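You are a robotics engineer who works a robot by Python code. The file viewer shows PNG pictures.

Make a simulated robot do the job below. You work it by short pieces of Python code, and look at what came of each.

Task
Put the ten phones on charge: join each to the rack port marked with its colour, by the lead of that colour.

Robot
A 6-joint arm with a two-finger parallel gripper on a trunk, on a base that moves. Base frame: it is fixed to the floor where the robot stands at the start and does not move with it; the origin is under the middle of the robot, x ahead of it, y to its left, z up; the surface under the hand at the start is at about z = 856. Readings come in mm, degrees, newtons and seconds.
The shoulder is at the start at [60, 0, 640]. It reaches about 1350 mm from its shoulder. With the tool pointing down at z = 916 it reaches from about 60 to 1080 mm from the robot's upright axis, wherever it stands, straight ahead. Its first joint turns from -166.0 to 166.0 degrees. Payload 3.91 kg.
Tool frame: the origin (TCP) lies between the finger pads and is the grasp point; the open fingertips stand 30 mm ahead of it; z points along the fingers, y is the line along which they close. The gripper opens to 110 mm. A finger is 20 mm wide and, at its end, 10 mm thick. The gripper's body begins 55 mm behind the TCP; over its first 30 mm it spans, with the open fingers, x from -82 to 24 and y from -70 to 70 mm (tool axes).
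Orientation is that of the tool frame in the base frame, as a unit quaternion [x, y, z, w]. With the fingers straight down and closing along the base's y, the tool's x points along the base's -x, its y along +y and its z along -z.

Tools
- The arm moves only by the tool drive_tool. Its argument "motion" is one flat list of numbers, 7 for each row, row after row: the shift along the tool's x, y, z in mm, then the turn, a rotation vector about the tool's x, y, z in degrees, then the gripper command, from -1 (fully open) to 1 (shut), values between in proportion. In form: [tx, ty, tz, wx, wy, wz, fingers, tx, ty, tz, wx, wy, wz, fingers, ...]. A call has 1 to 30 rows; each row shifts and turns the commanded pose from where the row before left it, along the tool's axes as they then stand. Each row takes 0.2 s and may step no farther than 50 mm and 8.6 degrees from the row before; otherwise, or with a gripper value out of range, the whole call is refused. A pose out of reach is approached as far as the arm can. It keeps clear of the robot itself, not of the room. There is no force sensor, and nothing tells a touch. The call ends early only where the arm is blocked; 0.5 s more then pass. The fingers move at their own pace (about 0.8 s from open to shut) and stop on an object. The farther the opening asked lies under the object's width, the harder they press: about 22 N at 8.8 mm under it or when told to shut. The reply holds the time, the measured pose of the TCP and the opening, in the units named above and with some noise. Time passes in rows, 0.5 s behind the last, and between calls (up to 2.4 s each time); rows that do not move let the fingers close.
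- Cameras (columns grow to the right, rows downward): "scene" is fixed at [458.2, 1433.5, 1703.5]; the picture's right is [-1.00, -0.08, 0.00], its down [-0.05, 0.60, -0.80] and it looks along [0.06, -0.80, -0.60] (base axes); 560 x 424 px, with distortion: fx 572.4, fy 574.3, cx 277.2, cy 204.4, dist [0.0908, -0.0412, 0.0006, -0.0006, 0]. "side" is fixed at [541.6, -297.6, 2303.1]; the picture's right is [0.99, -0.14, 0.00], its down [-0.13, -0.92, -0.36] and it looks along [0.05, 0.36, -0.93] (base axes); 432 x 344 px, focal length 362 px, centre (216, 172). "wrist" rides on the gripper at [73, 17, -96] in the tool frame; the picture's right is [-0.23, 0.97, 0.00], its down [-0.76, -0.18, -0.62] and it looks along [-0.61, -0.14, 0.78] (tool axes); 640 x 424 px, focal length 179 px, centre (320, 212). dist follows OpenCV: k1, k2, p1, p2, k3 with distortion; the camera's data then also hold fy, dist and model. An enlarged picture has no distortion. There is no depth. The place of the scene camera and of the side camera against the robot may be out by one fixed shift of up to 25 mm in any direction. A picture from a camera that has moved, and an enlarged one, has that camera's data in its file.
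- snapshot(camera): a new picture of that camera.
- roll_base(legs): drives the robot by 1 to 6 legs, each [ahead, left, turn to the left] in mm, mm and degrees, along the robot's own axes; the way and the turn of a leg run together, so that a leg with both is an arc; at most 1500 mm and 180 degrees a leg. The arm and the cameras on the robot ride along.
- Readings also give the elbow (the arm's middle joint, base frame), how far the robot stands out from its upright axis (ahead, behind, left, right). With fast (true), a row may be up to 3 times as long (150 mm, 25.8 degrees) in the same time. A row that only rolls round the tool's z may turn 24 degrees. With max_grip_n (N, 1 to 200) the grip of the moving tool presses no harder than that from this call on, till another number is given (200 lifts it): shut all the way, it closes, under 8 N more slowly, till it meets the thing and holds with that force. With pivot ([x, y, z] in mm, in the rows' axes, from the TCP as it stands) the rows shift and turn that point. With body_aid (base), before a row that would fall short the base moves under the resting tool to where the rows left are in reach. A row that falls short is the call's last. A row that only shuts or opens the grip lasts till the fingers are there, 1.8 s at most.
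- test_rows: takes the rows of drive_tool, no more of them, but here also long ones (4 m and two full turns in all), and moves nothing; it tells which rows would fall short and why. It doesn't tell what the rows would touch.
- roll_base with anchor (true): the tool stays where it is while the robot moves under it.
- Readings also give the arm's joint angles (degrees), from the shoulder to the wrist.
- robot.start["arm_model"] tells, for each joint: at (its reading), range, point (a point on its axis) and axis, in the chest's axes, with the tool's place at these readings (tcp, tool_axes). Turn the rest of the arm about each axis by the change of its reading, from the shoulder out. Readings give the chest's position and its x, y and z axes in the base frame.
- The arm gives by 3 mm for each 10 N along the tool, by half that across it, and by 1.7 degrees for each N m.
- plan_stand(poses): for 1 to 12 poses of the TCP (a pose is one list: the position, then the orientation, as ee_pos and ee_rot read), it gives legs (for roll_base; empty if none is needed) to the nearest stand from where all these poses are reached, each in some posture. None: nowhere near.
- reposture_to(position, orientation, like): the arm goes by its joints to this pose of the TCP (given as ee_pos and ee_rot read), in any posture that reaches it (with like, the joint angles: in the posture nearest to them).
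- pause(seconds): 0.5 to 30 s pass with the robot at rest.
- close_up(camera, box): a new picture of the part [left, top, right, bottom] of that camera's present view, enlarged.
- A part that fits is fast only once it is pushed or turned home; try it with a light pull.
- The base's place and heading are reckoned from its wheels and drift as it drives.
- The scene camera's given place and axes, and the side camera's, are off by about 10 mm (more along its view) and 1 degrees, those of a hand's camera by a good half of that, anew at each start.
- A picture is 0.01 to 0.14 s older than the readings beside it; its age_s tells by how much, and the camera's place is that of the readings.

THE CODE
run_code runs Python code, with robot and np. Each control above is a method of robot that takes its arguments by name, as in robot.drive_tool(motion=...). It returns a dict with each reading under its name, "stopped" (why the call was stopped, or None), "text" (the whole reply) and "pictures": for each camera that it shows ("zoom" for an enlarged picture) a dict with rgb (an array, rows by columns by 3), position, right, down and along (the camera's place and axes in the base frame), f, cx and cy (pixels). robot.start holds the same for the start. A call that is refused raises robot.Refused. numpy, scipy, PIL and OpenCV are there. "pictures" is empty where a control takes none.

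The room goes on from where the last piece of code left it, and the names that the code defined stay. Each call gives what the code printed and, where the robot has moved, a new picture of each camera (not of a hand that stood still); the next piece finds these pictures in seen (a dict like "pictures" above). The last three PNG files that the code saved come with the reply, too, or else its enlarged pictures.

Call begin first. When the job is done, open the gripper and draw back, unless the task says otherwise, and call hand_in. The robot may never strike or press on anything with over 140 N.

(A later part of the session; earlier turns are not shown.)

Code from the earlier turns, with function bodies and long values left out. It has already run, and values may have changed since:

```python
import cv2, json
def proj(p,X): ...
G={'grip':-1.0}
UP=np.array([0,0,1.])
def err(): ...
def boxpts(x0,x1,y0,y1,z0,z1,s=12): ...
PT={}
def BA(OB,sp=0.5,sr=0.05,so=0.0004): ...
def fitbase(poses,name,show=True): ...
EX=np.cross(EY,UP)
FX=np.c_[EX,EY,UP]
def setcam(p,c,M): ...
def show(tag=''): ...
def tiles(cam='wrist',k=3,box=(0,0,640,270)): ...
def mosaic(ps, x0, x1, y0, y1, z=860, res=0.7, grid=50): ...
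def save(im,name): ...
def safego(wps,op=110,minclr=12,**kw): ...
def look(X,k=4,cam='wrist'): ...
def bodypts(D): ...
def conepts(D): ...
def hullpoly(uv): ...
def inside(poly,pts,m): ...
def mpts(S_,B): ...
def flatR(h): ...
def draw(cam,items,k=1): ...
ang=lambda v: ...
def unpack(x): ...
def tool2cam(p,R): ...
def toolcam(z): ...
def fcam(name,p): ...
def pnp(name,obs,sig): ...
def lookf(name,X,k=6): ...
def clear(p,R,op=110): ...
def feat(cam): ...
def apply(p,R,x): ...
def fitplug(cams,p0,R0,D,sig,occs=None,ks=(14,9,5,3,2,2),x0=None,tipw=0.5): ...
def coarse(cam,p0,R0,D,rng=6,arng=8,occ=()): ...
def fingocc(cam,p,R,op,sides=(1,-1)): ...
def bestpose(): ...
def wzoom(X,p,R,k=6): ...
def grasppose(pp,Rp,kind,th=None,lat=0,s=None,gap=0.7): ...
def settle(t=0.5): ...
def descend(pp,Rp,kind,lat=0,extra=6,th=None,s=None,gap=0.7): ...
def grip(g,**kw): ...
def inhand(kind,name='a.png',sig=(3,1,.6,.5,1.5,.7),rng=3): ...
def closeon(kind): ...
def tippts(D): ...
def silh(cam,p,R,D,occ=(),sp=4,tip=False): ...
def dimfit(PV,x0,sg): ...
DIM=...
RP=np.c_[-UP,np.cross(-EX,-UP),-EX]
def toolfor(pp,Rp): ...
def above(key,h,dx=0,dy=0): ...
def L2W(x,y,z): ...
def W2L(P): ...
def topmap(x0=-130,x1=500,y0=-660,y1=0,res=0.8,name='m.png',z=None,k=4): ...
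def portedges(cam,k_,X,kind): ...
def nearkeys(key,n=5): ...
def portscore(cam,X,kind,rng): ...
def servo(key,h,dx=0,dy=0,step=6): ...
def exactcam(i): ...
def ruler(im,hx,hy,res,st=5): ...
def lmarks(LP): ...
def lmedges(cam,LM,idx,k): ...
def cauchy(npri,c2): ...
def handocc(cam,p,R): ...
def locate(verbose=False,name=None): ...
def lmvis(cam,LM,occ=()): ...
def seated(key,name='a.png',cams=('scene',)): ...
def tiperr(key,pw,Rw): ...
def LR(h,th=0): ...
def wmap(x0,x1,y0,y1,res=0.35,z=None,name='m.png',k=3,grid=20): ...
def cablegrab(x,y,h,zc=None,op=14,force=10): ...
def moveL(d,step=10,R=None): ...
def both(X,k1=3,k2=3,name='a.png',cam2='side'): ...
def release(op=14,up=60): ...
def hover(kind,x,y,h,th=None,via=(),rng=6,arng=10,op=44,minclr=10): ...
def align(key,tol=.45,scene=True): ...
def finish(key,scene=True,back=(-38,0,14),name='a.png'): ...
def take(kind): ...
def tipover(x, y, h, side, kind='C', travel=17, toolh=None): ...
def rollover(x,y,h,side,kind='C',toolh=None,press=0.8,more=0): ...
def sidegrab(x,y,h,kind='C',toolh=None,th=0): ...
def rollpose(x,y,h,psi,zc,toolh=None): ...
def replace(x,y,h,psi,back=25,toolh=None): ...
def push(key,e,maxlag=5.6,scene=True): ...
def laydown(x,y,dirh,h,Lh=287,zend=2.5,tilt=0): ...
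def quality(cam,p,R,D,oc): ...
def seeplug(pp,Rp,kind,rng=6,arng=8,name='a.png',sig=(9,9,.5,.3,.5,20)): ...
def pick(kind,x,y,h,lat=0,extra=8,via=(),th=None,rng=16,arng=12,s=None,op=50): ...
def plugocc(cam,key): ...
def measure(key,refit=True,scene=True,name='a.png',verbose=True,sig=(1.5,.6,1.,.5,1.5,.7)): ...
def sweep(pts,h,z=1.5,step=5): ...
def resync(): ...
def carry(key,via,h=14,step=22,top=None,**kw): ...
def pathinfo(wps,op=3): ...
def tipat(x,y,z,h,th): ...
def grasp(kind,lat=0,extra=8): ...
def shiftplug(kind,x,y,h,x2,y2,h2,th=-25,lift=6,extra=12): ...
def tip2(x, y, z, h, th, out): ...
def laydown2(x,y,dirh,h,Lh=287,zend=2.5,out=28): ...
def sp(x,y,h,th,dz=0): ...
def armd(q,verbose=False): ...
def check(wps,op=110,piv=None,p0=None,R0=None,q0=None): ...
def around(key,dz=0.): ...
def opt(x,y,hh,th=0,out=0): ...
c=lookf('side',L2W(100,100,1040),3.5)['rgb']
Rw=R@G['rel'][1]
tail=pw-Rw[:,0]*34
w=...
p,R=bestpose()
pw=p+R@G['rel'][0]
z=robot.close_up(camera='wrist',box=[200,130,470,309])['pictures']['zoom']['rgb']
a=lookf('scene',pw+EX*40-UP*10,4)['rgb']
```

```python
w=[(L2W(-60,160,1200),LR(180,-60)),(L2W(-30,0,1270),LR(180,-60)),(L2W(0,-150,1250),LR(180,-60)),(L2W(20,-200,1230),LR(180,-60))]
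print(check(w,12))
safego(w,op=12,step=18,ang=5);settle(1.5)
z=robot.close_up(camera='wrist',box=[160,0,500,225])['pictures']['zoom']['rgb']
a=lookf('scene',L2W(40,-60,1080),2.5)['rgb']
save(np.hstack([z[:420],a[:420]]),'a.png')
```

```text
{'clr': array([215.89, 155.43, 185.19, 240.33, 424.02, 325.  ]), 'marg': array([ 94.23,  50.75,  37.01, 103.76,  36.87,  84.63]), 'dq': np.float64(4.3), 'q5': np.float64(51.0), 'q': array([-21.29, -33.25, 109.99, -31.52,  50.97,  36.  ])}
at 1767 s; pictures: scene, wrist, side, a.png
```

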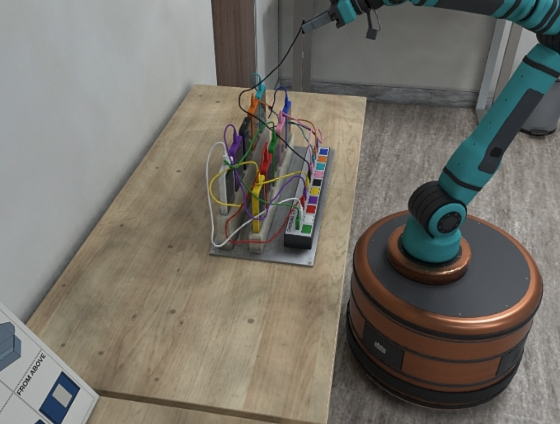

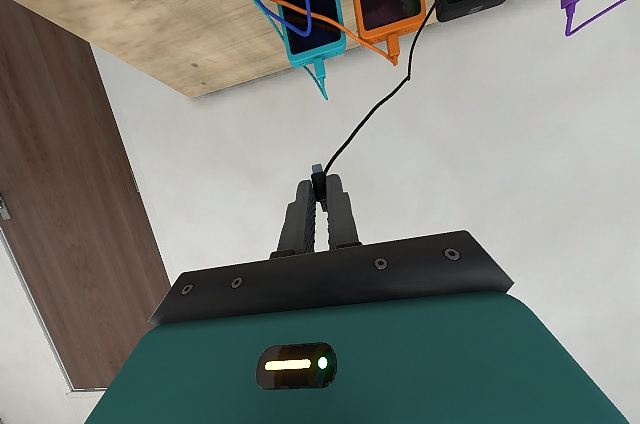

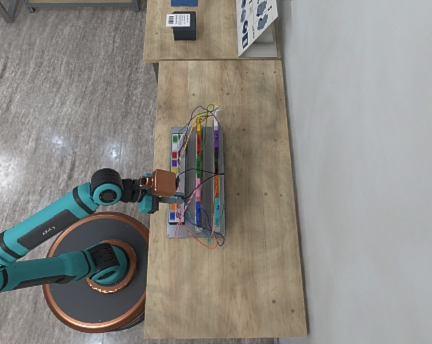

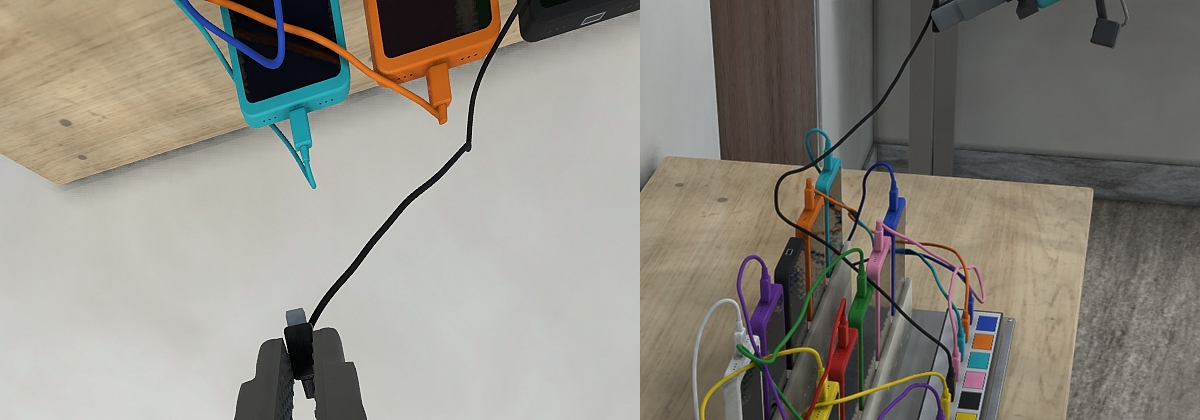

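```python
w=[(L2W(80,-150,1225),LR(180,-61)),(L2W(150,-70,1200),LR(180,-62)),(L2W(165,-25,1165),LR(180,-62)),(L2W(145,-8,1140),LR(180,-62))]
print(check(w,12))
safego(w,op=12,step=14,ang=5);settle(1.5)
z=robot.close_up(camera='wrist',box=[160,0,500,225])['pictures']['zoom']['rgb']
a=lookf('scene',L2W(160,-10,1060),3.5)['rgb']
save(np.hstack([z[:420],a[:420]]),'a.png')
c=lookf('side',L2W(150,-20,1040),4)['rgb'];save(cv2.resize(c,None,fx=2,fy=2,interpolation=cv2.INTER_CUBIC),'b.png')
```

```text
{'clr': array([200.85,  95.95,  62.61, 243.55, 278.82, 174.  ]), 'marg': array([128.14,  52.44,  37.58, 109.44,  64.68, 104.97]), 'dq': np.float64(2.8), 'q5': np.float64(46.0), 'q': array([-35.86, -14.3 , 108.14, -54.56,  47.12,  67.03])}
at 1774 s; pictures: scene, wrist, side, a.png, b.png
```

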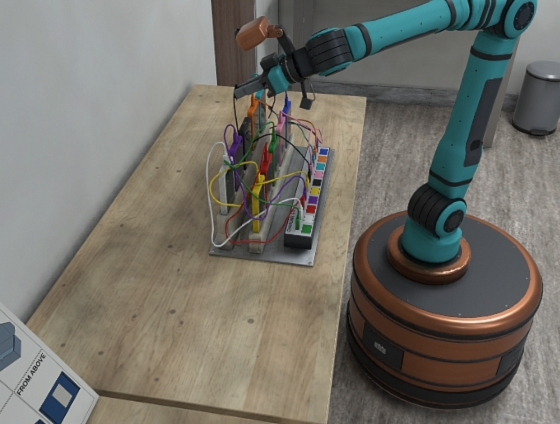

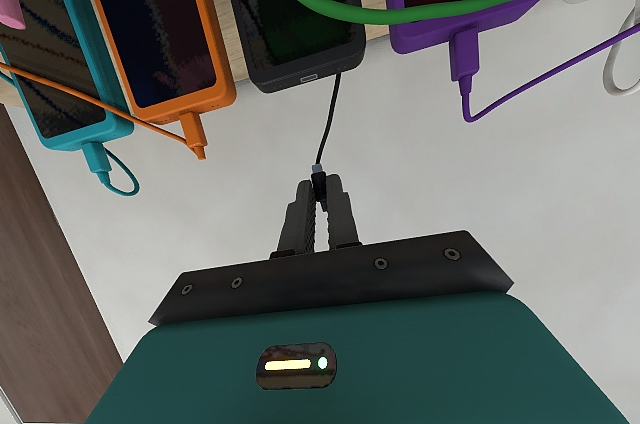

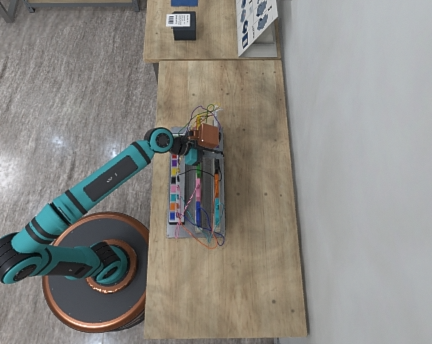

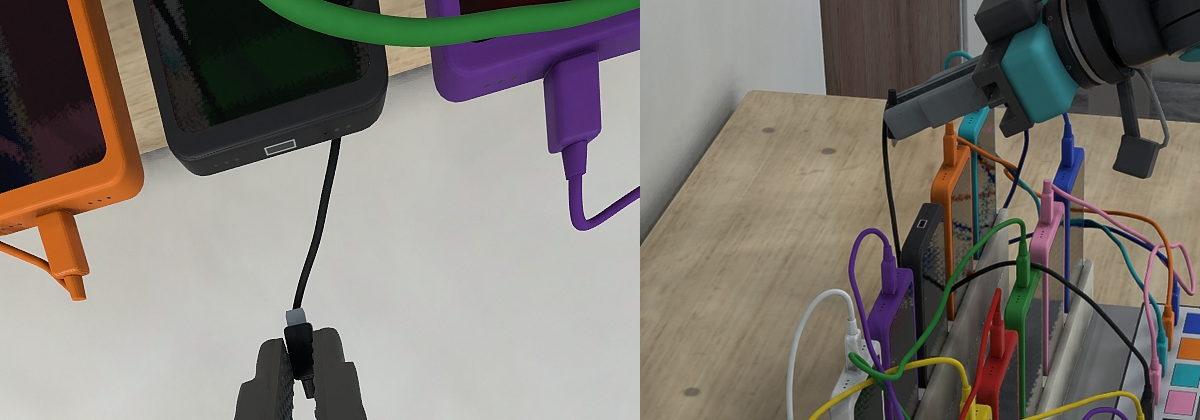

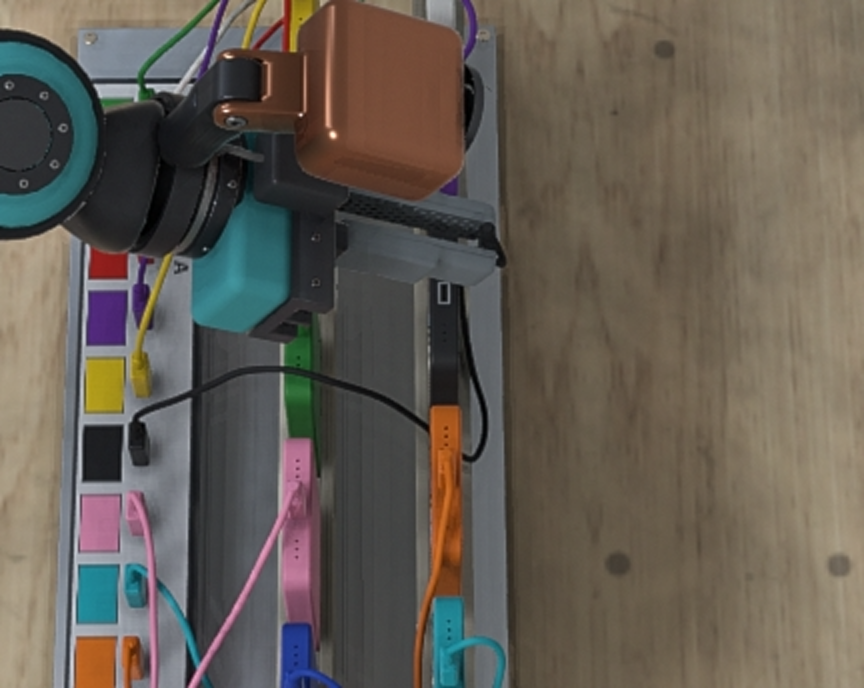

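```python
p,R=locate();G['off']=p-G['cp']
pt,Rt=above('p_black',14)
safego([(pt+EX*8+UP*8-G['off'],Rt),(pt-G['off'],Rt)],op=12,step=6,minclr=5);settle(1)
measure('p_black',name='b.png')
e=align('p_black');print(G['fit']['inl'])
```

```text
loc {'n': 72, 'inl': 1.0, 'med': 0.14, 'x': array([-0.32, -0.04, -0.05, -0.03,  0.  ,  0.02])}
fit 0.77 [ 0.04 -0.08  0.25 -0.16 -0.6  -0.17] rel [10.84 -0.08 37.04] 26.0
tip [-1.4  -0.7  14.26] ang [-0.19  0.51 -0.05] offz 0.8 loc 72 1.0
tip [-1.23  0.18  3.85] ang [0.07 0.14 0.06] offz 0.8 loc 85 1.0
tip [ 0.87 -0.38  2.35] ang [0.13 0.76 0.13] offz 1.1 loc 84 1.0
tip [-0.05 -0.08  2.06] ang [0.22 0.96 0.23] offz 1.6 loc 86 1.0
0.84
at 1781 s; pictures: scene, wrist, side, b.png, a.png
```

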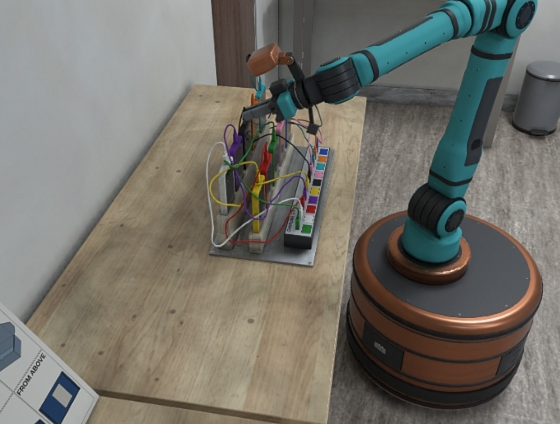

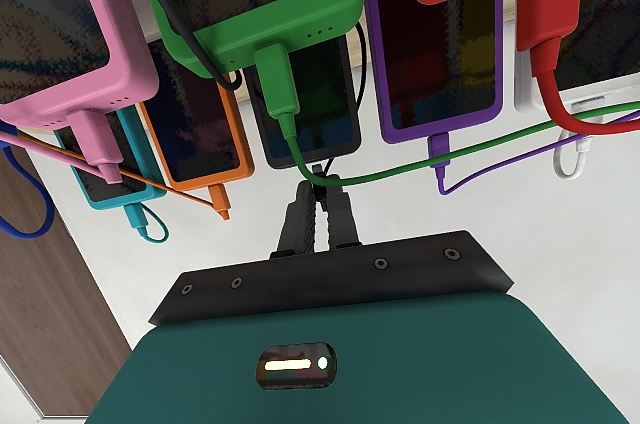

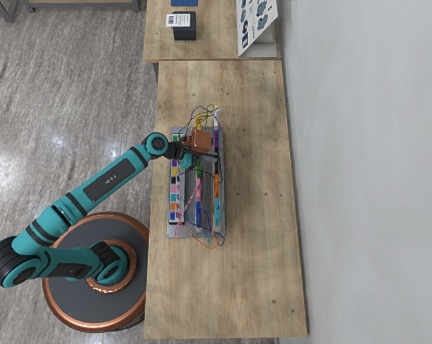

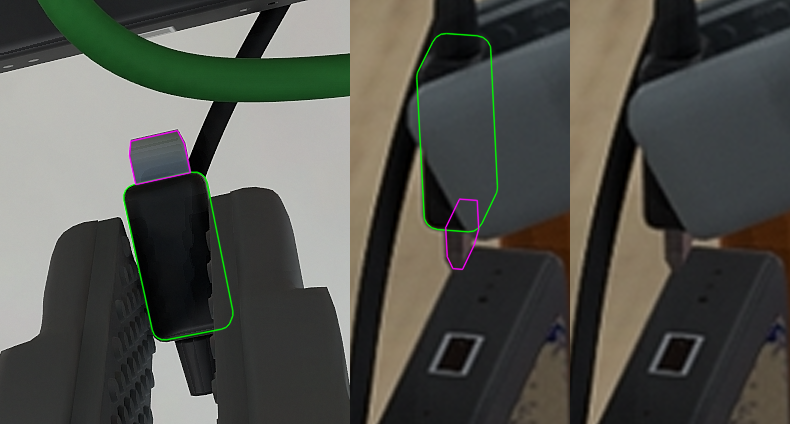

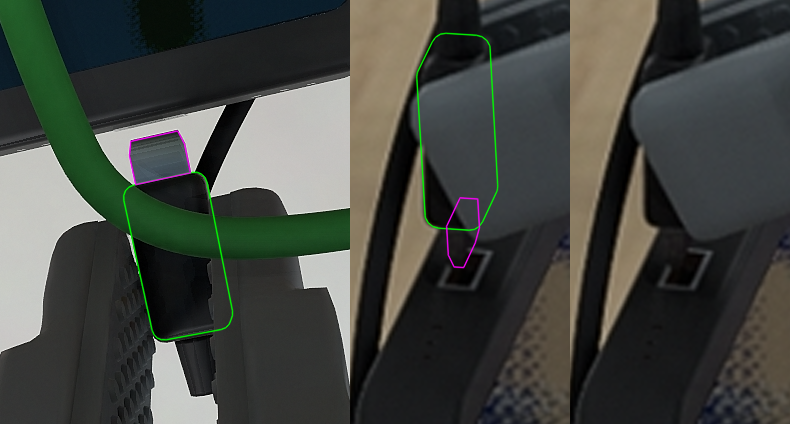

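```python
ok=push('p_black',e)
print(ok)
if ok: finish('p_black',back=(-32,0,28))
```

```text
tip [-0.24 -0.26 -1.04] ang [0.27 0.4  0.26] offz 3.2 loc 86 0.99
tip [-0.57 -0.21 -2.19] ang [0.24 0.15 0.18] offz 3.7 loc 88 0.95
tip [-0.47 -0.4  -3.48] ang [0.36 0.04 0.34] offz 4.8 loc 87 1.0
tip [-0.67 -0.41 -6.14] ang [0.28 0.04 0.25] offz 4.3 loc 91 0.98
tip [-0.48 -0.38 -6.52] ang [ 0.36 -0.43  0.26] offz 6.4 loc 90 1.0
end: proud by -0.27, lag 4.9, slip 0.21
True
pull: tip [ 0.19 -0.49 -5.74] ang [0.28 0.58 0.29] offz 0.9 loc 89 0.99
p_black front face [-0.1  -0.44 -0.16] angles [0.22 0.18 0.5 ] 0.92
at 1797 s; pictures: scene, wrist, side, a.png
```

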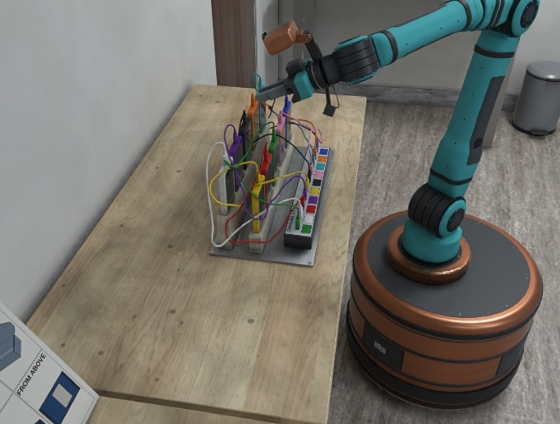

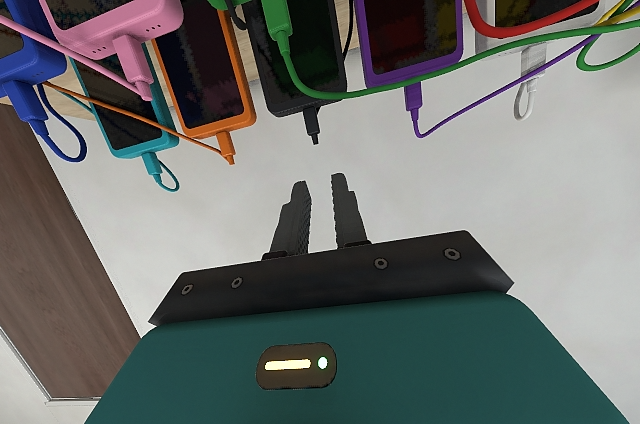

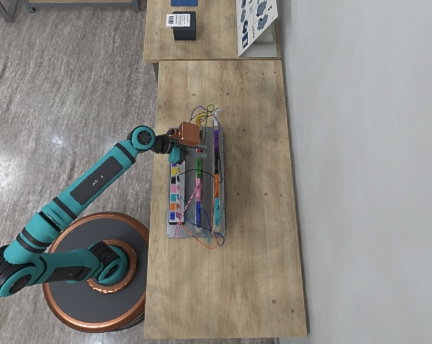

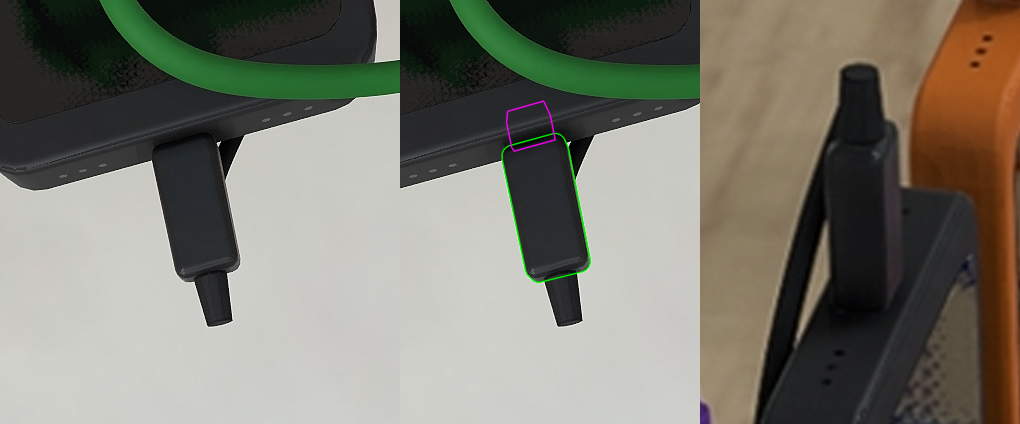

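```python
resync()
def inspect_plug(key):
    D=DIM['A' if key[0]=='r' else 'C'];p,R=locate();X=PT[key];z=wzoom(X+UP*12,p,R,5);sc=lookf('scene',X+UP*12)
    oc=[[proj(c,boxpts(-2,2,-7,7,-14,0.3,50)@FX.T+X)] for c in(z,sc)];oc[0]+=fingocc(z,p,R,G['r']['opening'])
    pw,Rw=fitplug([z,sc],X,RP,D,(2,.4,.4,1,1,1),oc,ks=(9,6,4,3,2,2),tipw=0)
    print(key,'front face',(pw-X)@FX,'angles',tiperr(key,pw,Rw)[1],G['fit']['inl'])
    u,v=proj(sc,X+UP*12)[0].astype(int);raw=cv2.resize(sc['rgb'],None,fx=3,fy=3,interpolation=cv2.INTER_CUBIC)
    a=cv2.resize(z['rgb'][100:350,230:410],None,fx=1.5,fy=1.5,interpolation=cv2.INTER_CUBIC);b=raw[v*3-170:v*3+170,u*3-135:u*3+135]
    im=np.vstack([a,b]).copy();cv2.putText(im,key,(4,16),0,.6,(255,255,0),2);return im
Rv=LR(180,-62);ims=[]
safego([(L2W(70,0,1185),Rv)],op=20)
for c_ in ('white','purple','black','orange','teal'):
    y=W2L(PT['p_'+c_])[1];safego([(L2W(70,y,1185),Rv),(L2W(75,y,1158),Rv)],op=20,step=25);settle(.8);ims.append(inspect_plug('p_'+c_));safego([(L2W(70,y,1185),Rv)],op=20)
save(np.hstack(ims),'a.png');ims=[]
for c_ in ('blue','pink','green','red','yellow'):
    y=W2L(PT['p_'+c_])[1];safego([(L2W(10,y,1140),Rv),(L2W(12,y,1105),Rv)],op=20,step=25);settle(.8);ims.append(inspect_plug('p_'+c_));safego([(L2W(10,y,1140),Rv)],op=20)
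save(np.hstack(ims),'b.png')
```

```text
resync [ 1.8  -1.6  -0.74] [-0.34 -0.17 -0.11]
p_white front face [ 0.42 -1.2  -0.43] angles [ 0.61  0.21 -0.32] 0.84
p_purple front face [ 0.24  0.01 -0.15] angles [0.11 0.16 1.56] 0.96
p_black front face [-0.07 -0.45 -0.32] angles [0.23 0.18 0.06] 0.92
p_orange front face [ 0.03 -0.06 -0.25] angles [0.03 0.1  0.02] 0.92
p_teal front face [ 0.11 -0.34 -0.11] angles [ 0.32 -0.64  0.52] 0.93
p_blue front face [-0.05  0.33  0.05] angles [0.49 0.44 0.22] 0.83
p_pink front face [-0.01 -0.35  0.01] angles [ 0.17 -0.47  0.73] 0.73
p_green front face [ 0.16  0.24 -0.01] angles [0.14 0.14 0.37] 0.71
p_red front face [ 0.29 -0.04 -0.03] angles [-0.19 -0.07 -1.28] 0.94
p_yellow front face [ 0.31 -0.46  0.03] angles [0.13 0.78 1.06] 0.66
at 1833 s; pictures: scene, wrist, side, a.png, b.png
```

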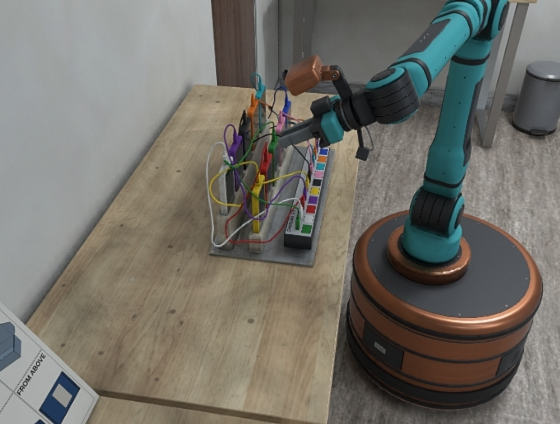

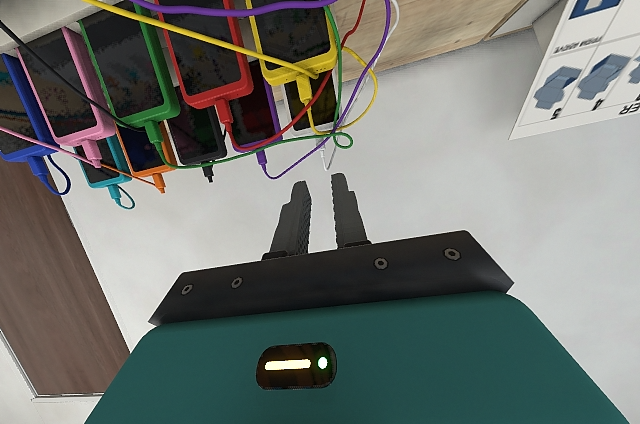

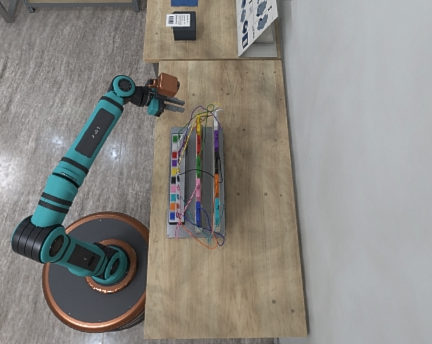

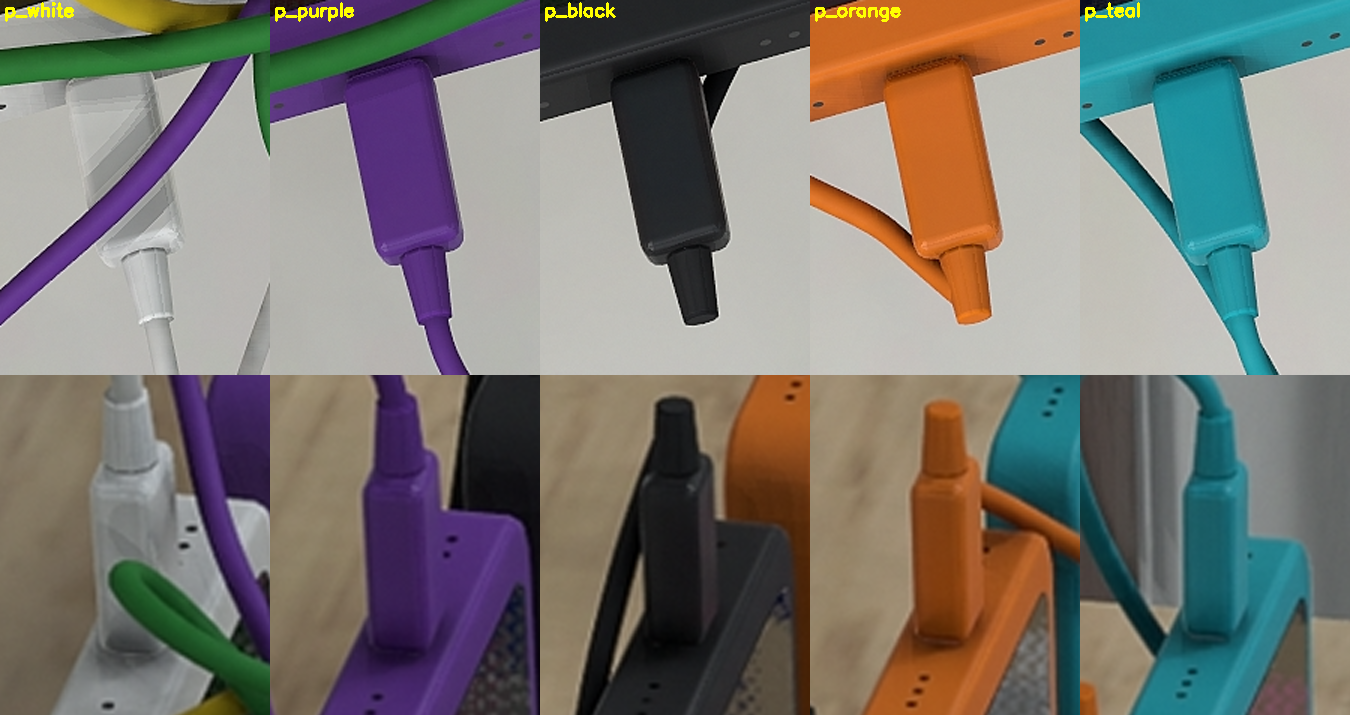

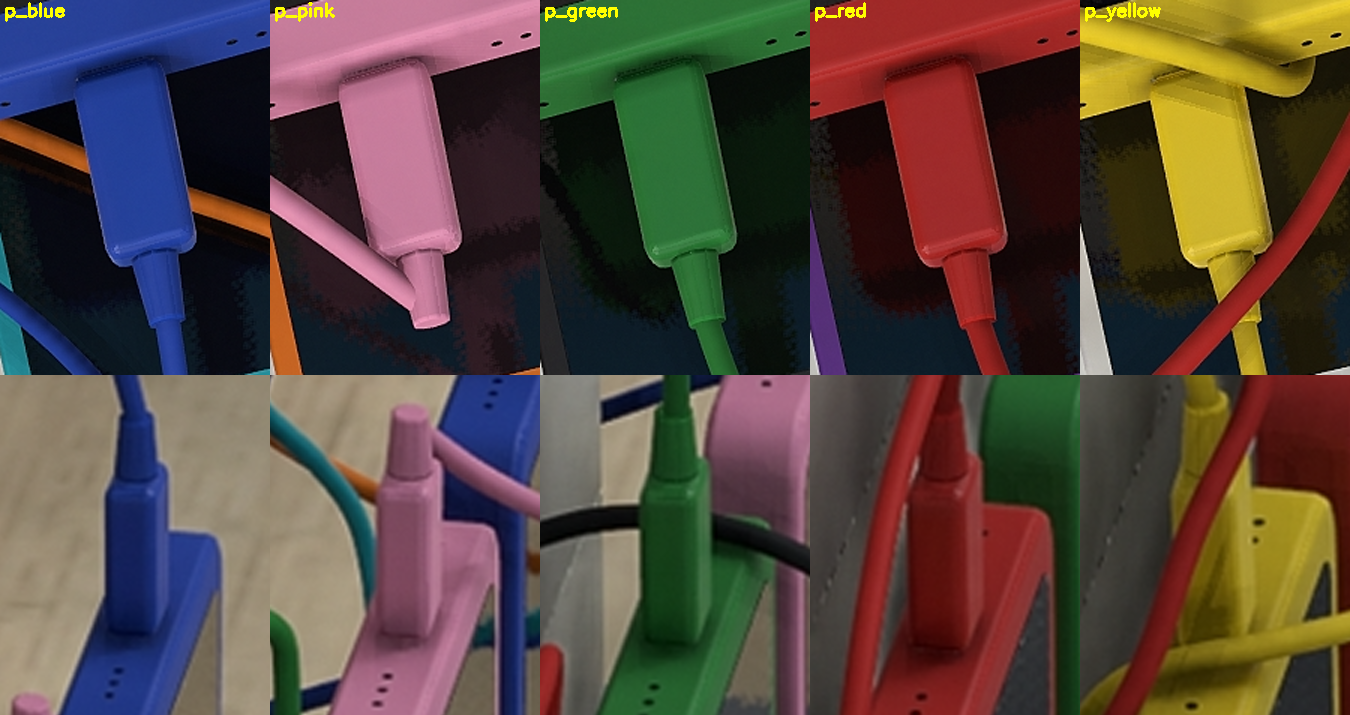

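```python
ims=[]
safego([(L2W(-80,180,1100),Rv),(L2W(-85,171,975),Rv)],op=20)
for c_ in ('green','white','red','purple','yellow','black','pink','teal','orange','blue'):
    y=W2L(PT['r_'+c_])[1];safego([(L2W(-80,y,972),Rv)],op=20,step=20);settle(.8);ims.append(inspect_plug('r_'+c_))
save(np.hstack(ims[:5]),'a.png');save(np.hstack(ims[5:]),'b.png')
```

```text
r_green front face [-0.18  0.25 -0.03] angles [0.01 0.05 0.23] 0.84
r_white front face [-0.14  0.15 -0.08] angles [ 0.01 -0.22  0.76] 0.87
r_red front face [-0.03 -0.37 -0.07] angles [-0.26 -0.4  -0.83] 0.92
r_purple front face [-0.1   0.07 -0.12] angles [-0.27 -0.27  0.41] 0.86
r_yellow front face [-0.01  0.04 -0.07] angles [-0.44 -0.31 -0.88] 0.91
r_black front face [ 0.04 -0.49 -0.22] angles [-0.1  -0.11 -0.13] 0.82
r_pink front face [-0.07 -0.16 -0.15] angles [-0.07 -0.35  0.43] 0.81
r_teal front face [-0.05 -0.49 -0.1 ] angles [-0.07 -0.02 -1.67] 0.92
r_orange front face [ 0.23 -0.39 -0.12] angles [-0.36 -0.44 -1.05] 0.84
r_blue front face [ 0.08  0.01 -0.13] angles [-0.2   0.25 -0.88] 0.89
at 1853 s; pictures: scene, wrist, side, a.png, b.png
```

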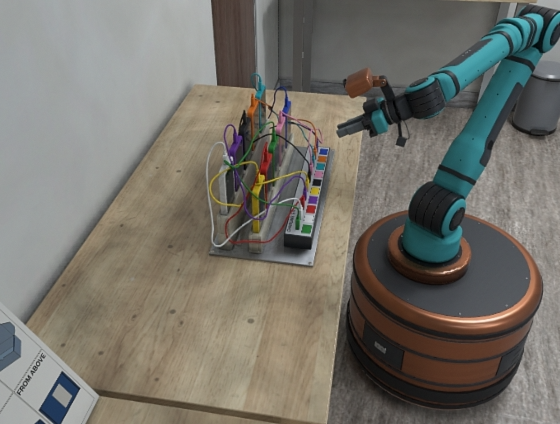

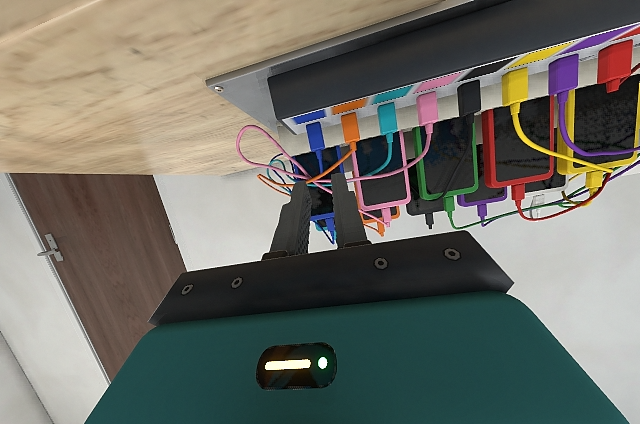

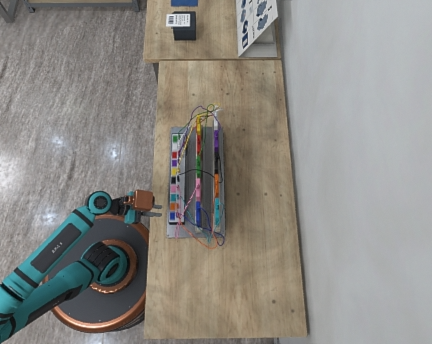

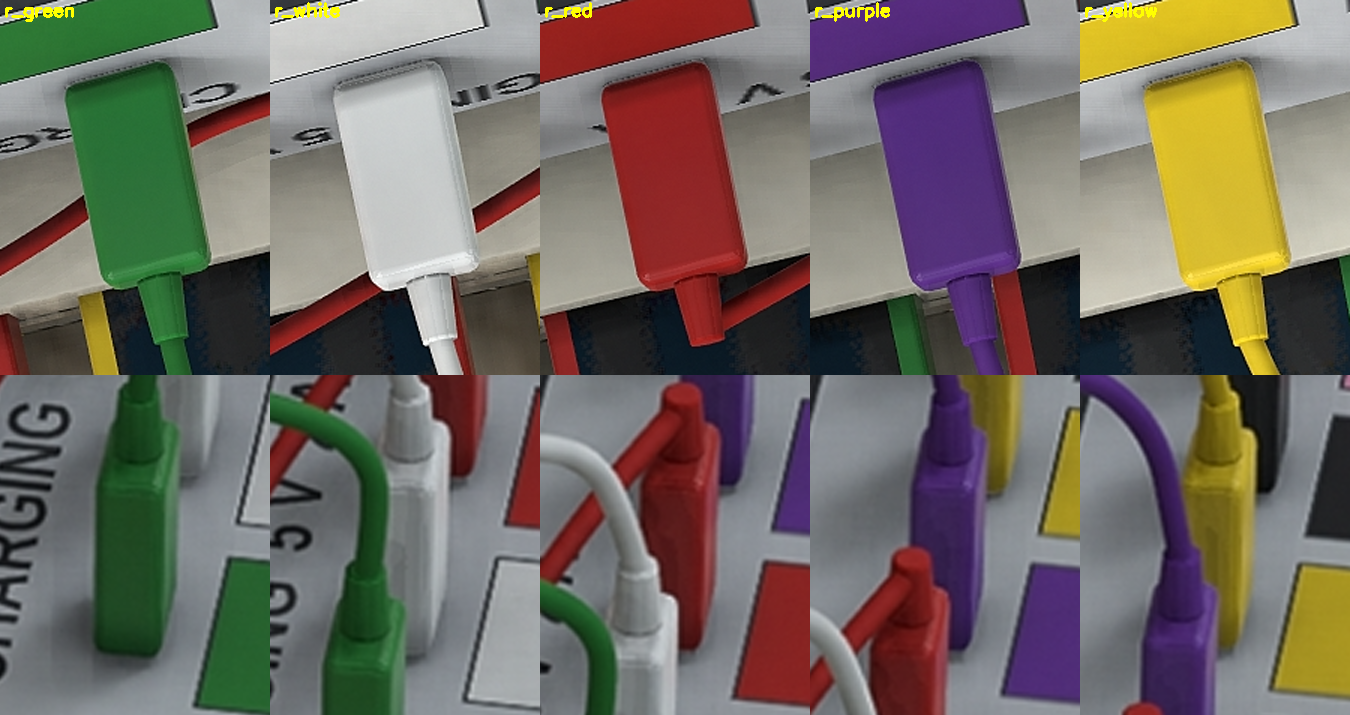

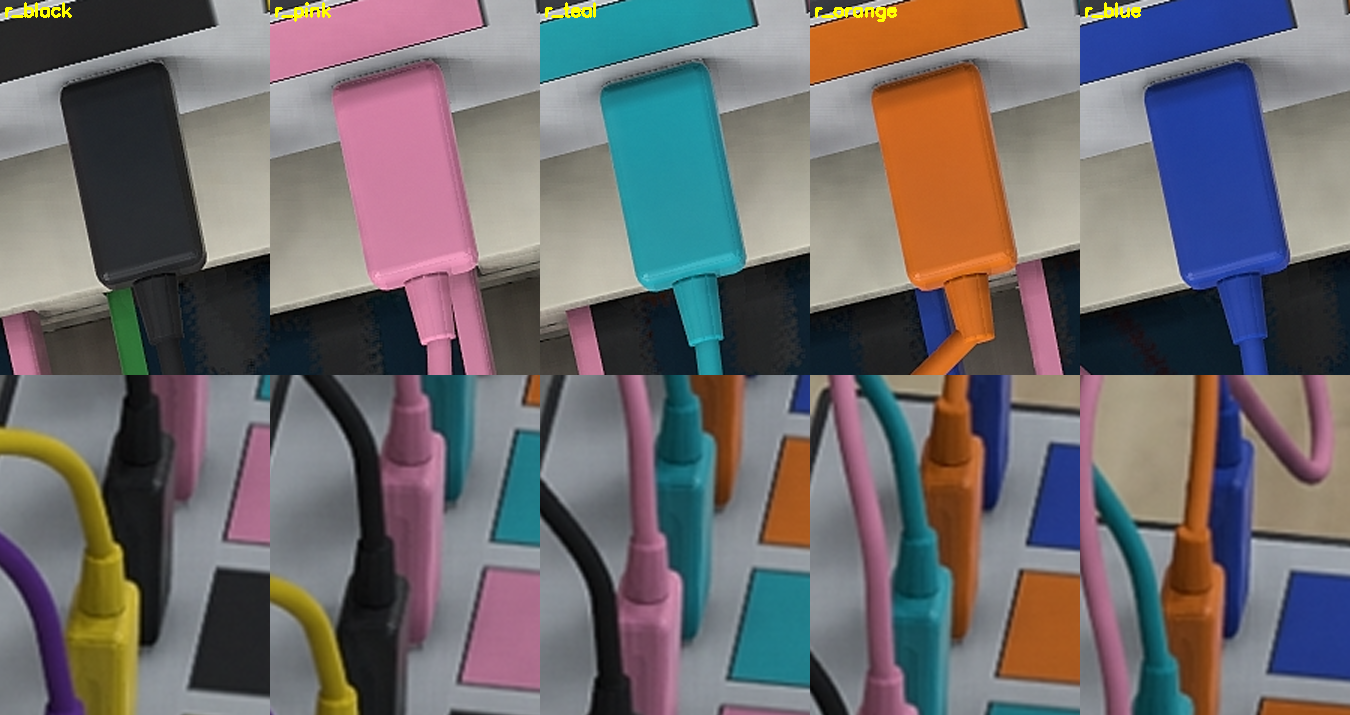

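```python
safego([(L2W(-100,-100,1020),Rv),(L2W(-100,0,1150),LR(180,-55)),(L2W(-90,60,1260),LR(180,-50))],op=20,step=25)
grip(-1,max_grip_n=200);robot.pause(seconds=5);settle(.5)
print(G['r']['opening'])
s0=robot.start['pictures'];n1=robot.snapshot(camera='scene')['pictures']['scene']['rgb'];n2=robot.snapshot(camera='side')['pictures']['side']['rgb']
save(np.hstack([s0['scene']['rgb'],n1]),'a.png');save(cv2.resize(np.hstack([s0['side']['rgb'],n2]),None,fx=1.5,fy=1.5,interpolation=cv2.INTER_CUBIC),'b.png')
save(cv2.resize(lookf('scene',L2W(80,40,970),2.2)['rgb'],None,fx=1.8,fy=1.8,interpolation=cv2.INTER_CUBIC),'m.png')
```

```text
109.9
at 1865 s; pictures: scene, wrist, side, a.png, b.png, m.png
```

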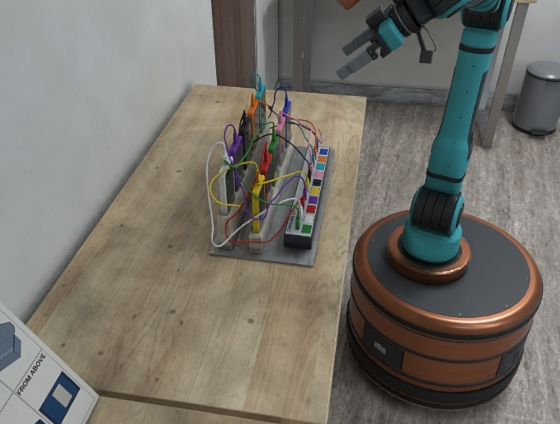

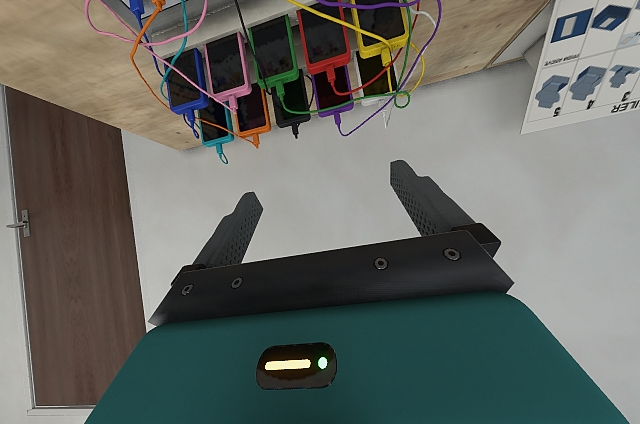

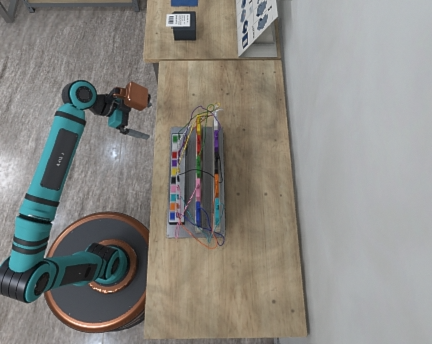

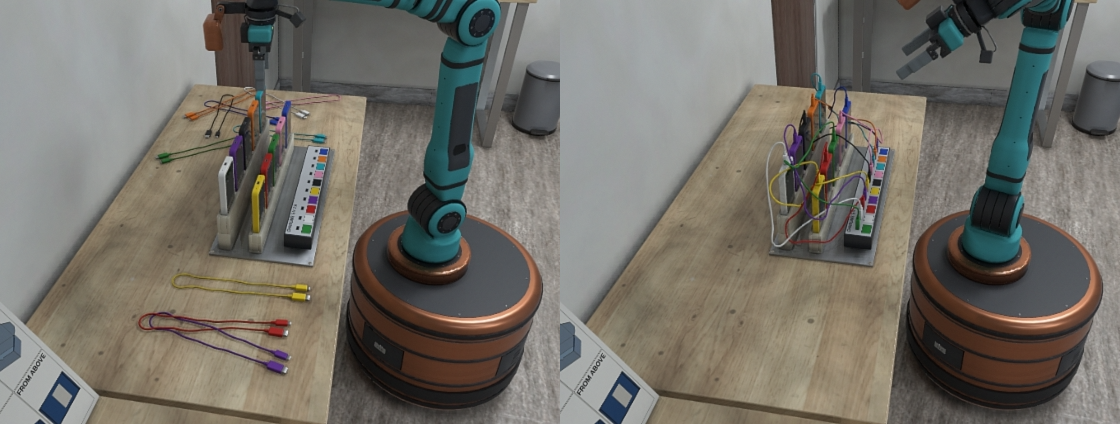

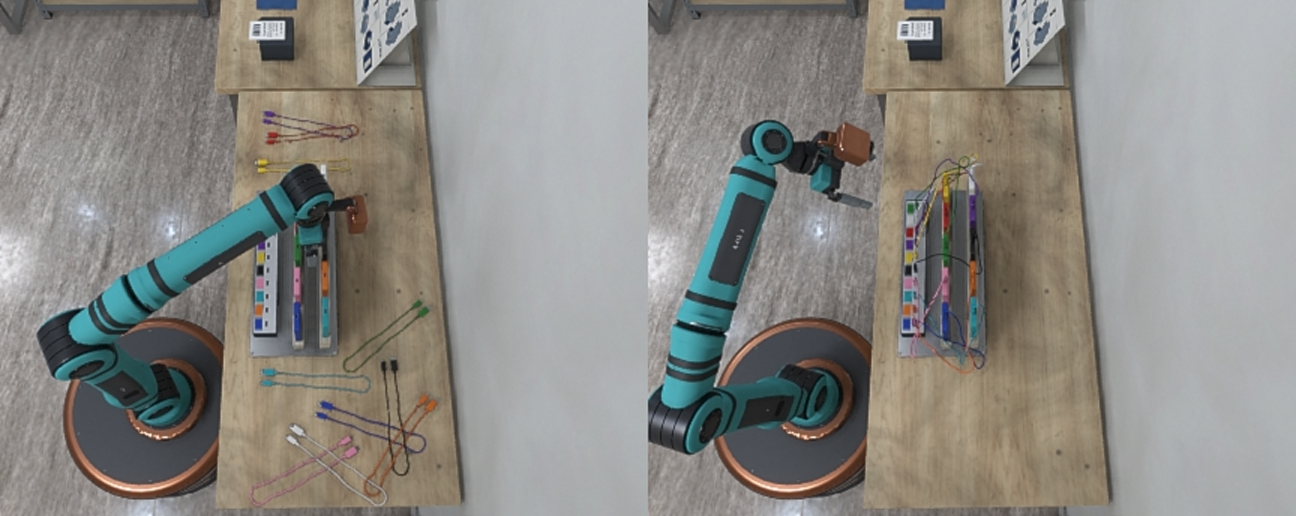

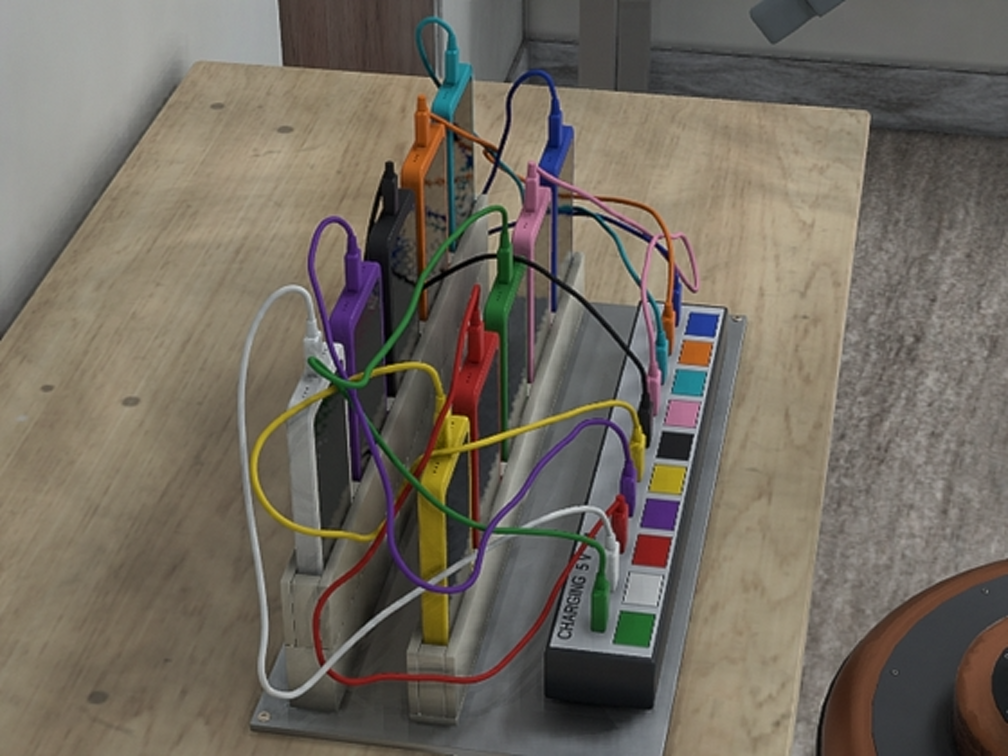

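Request:
hand_in()

```text
Handed in.
```

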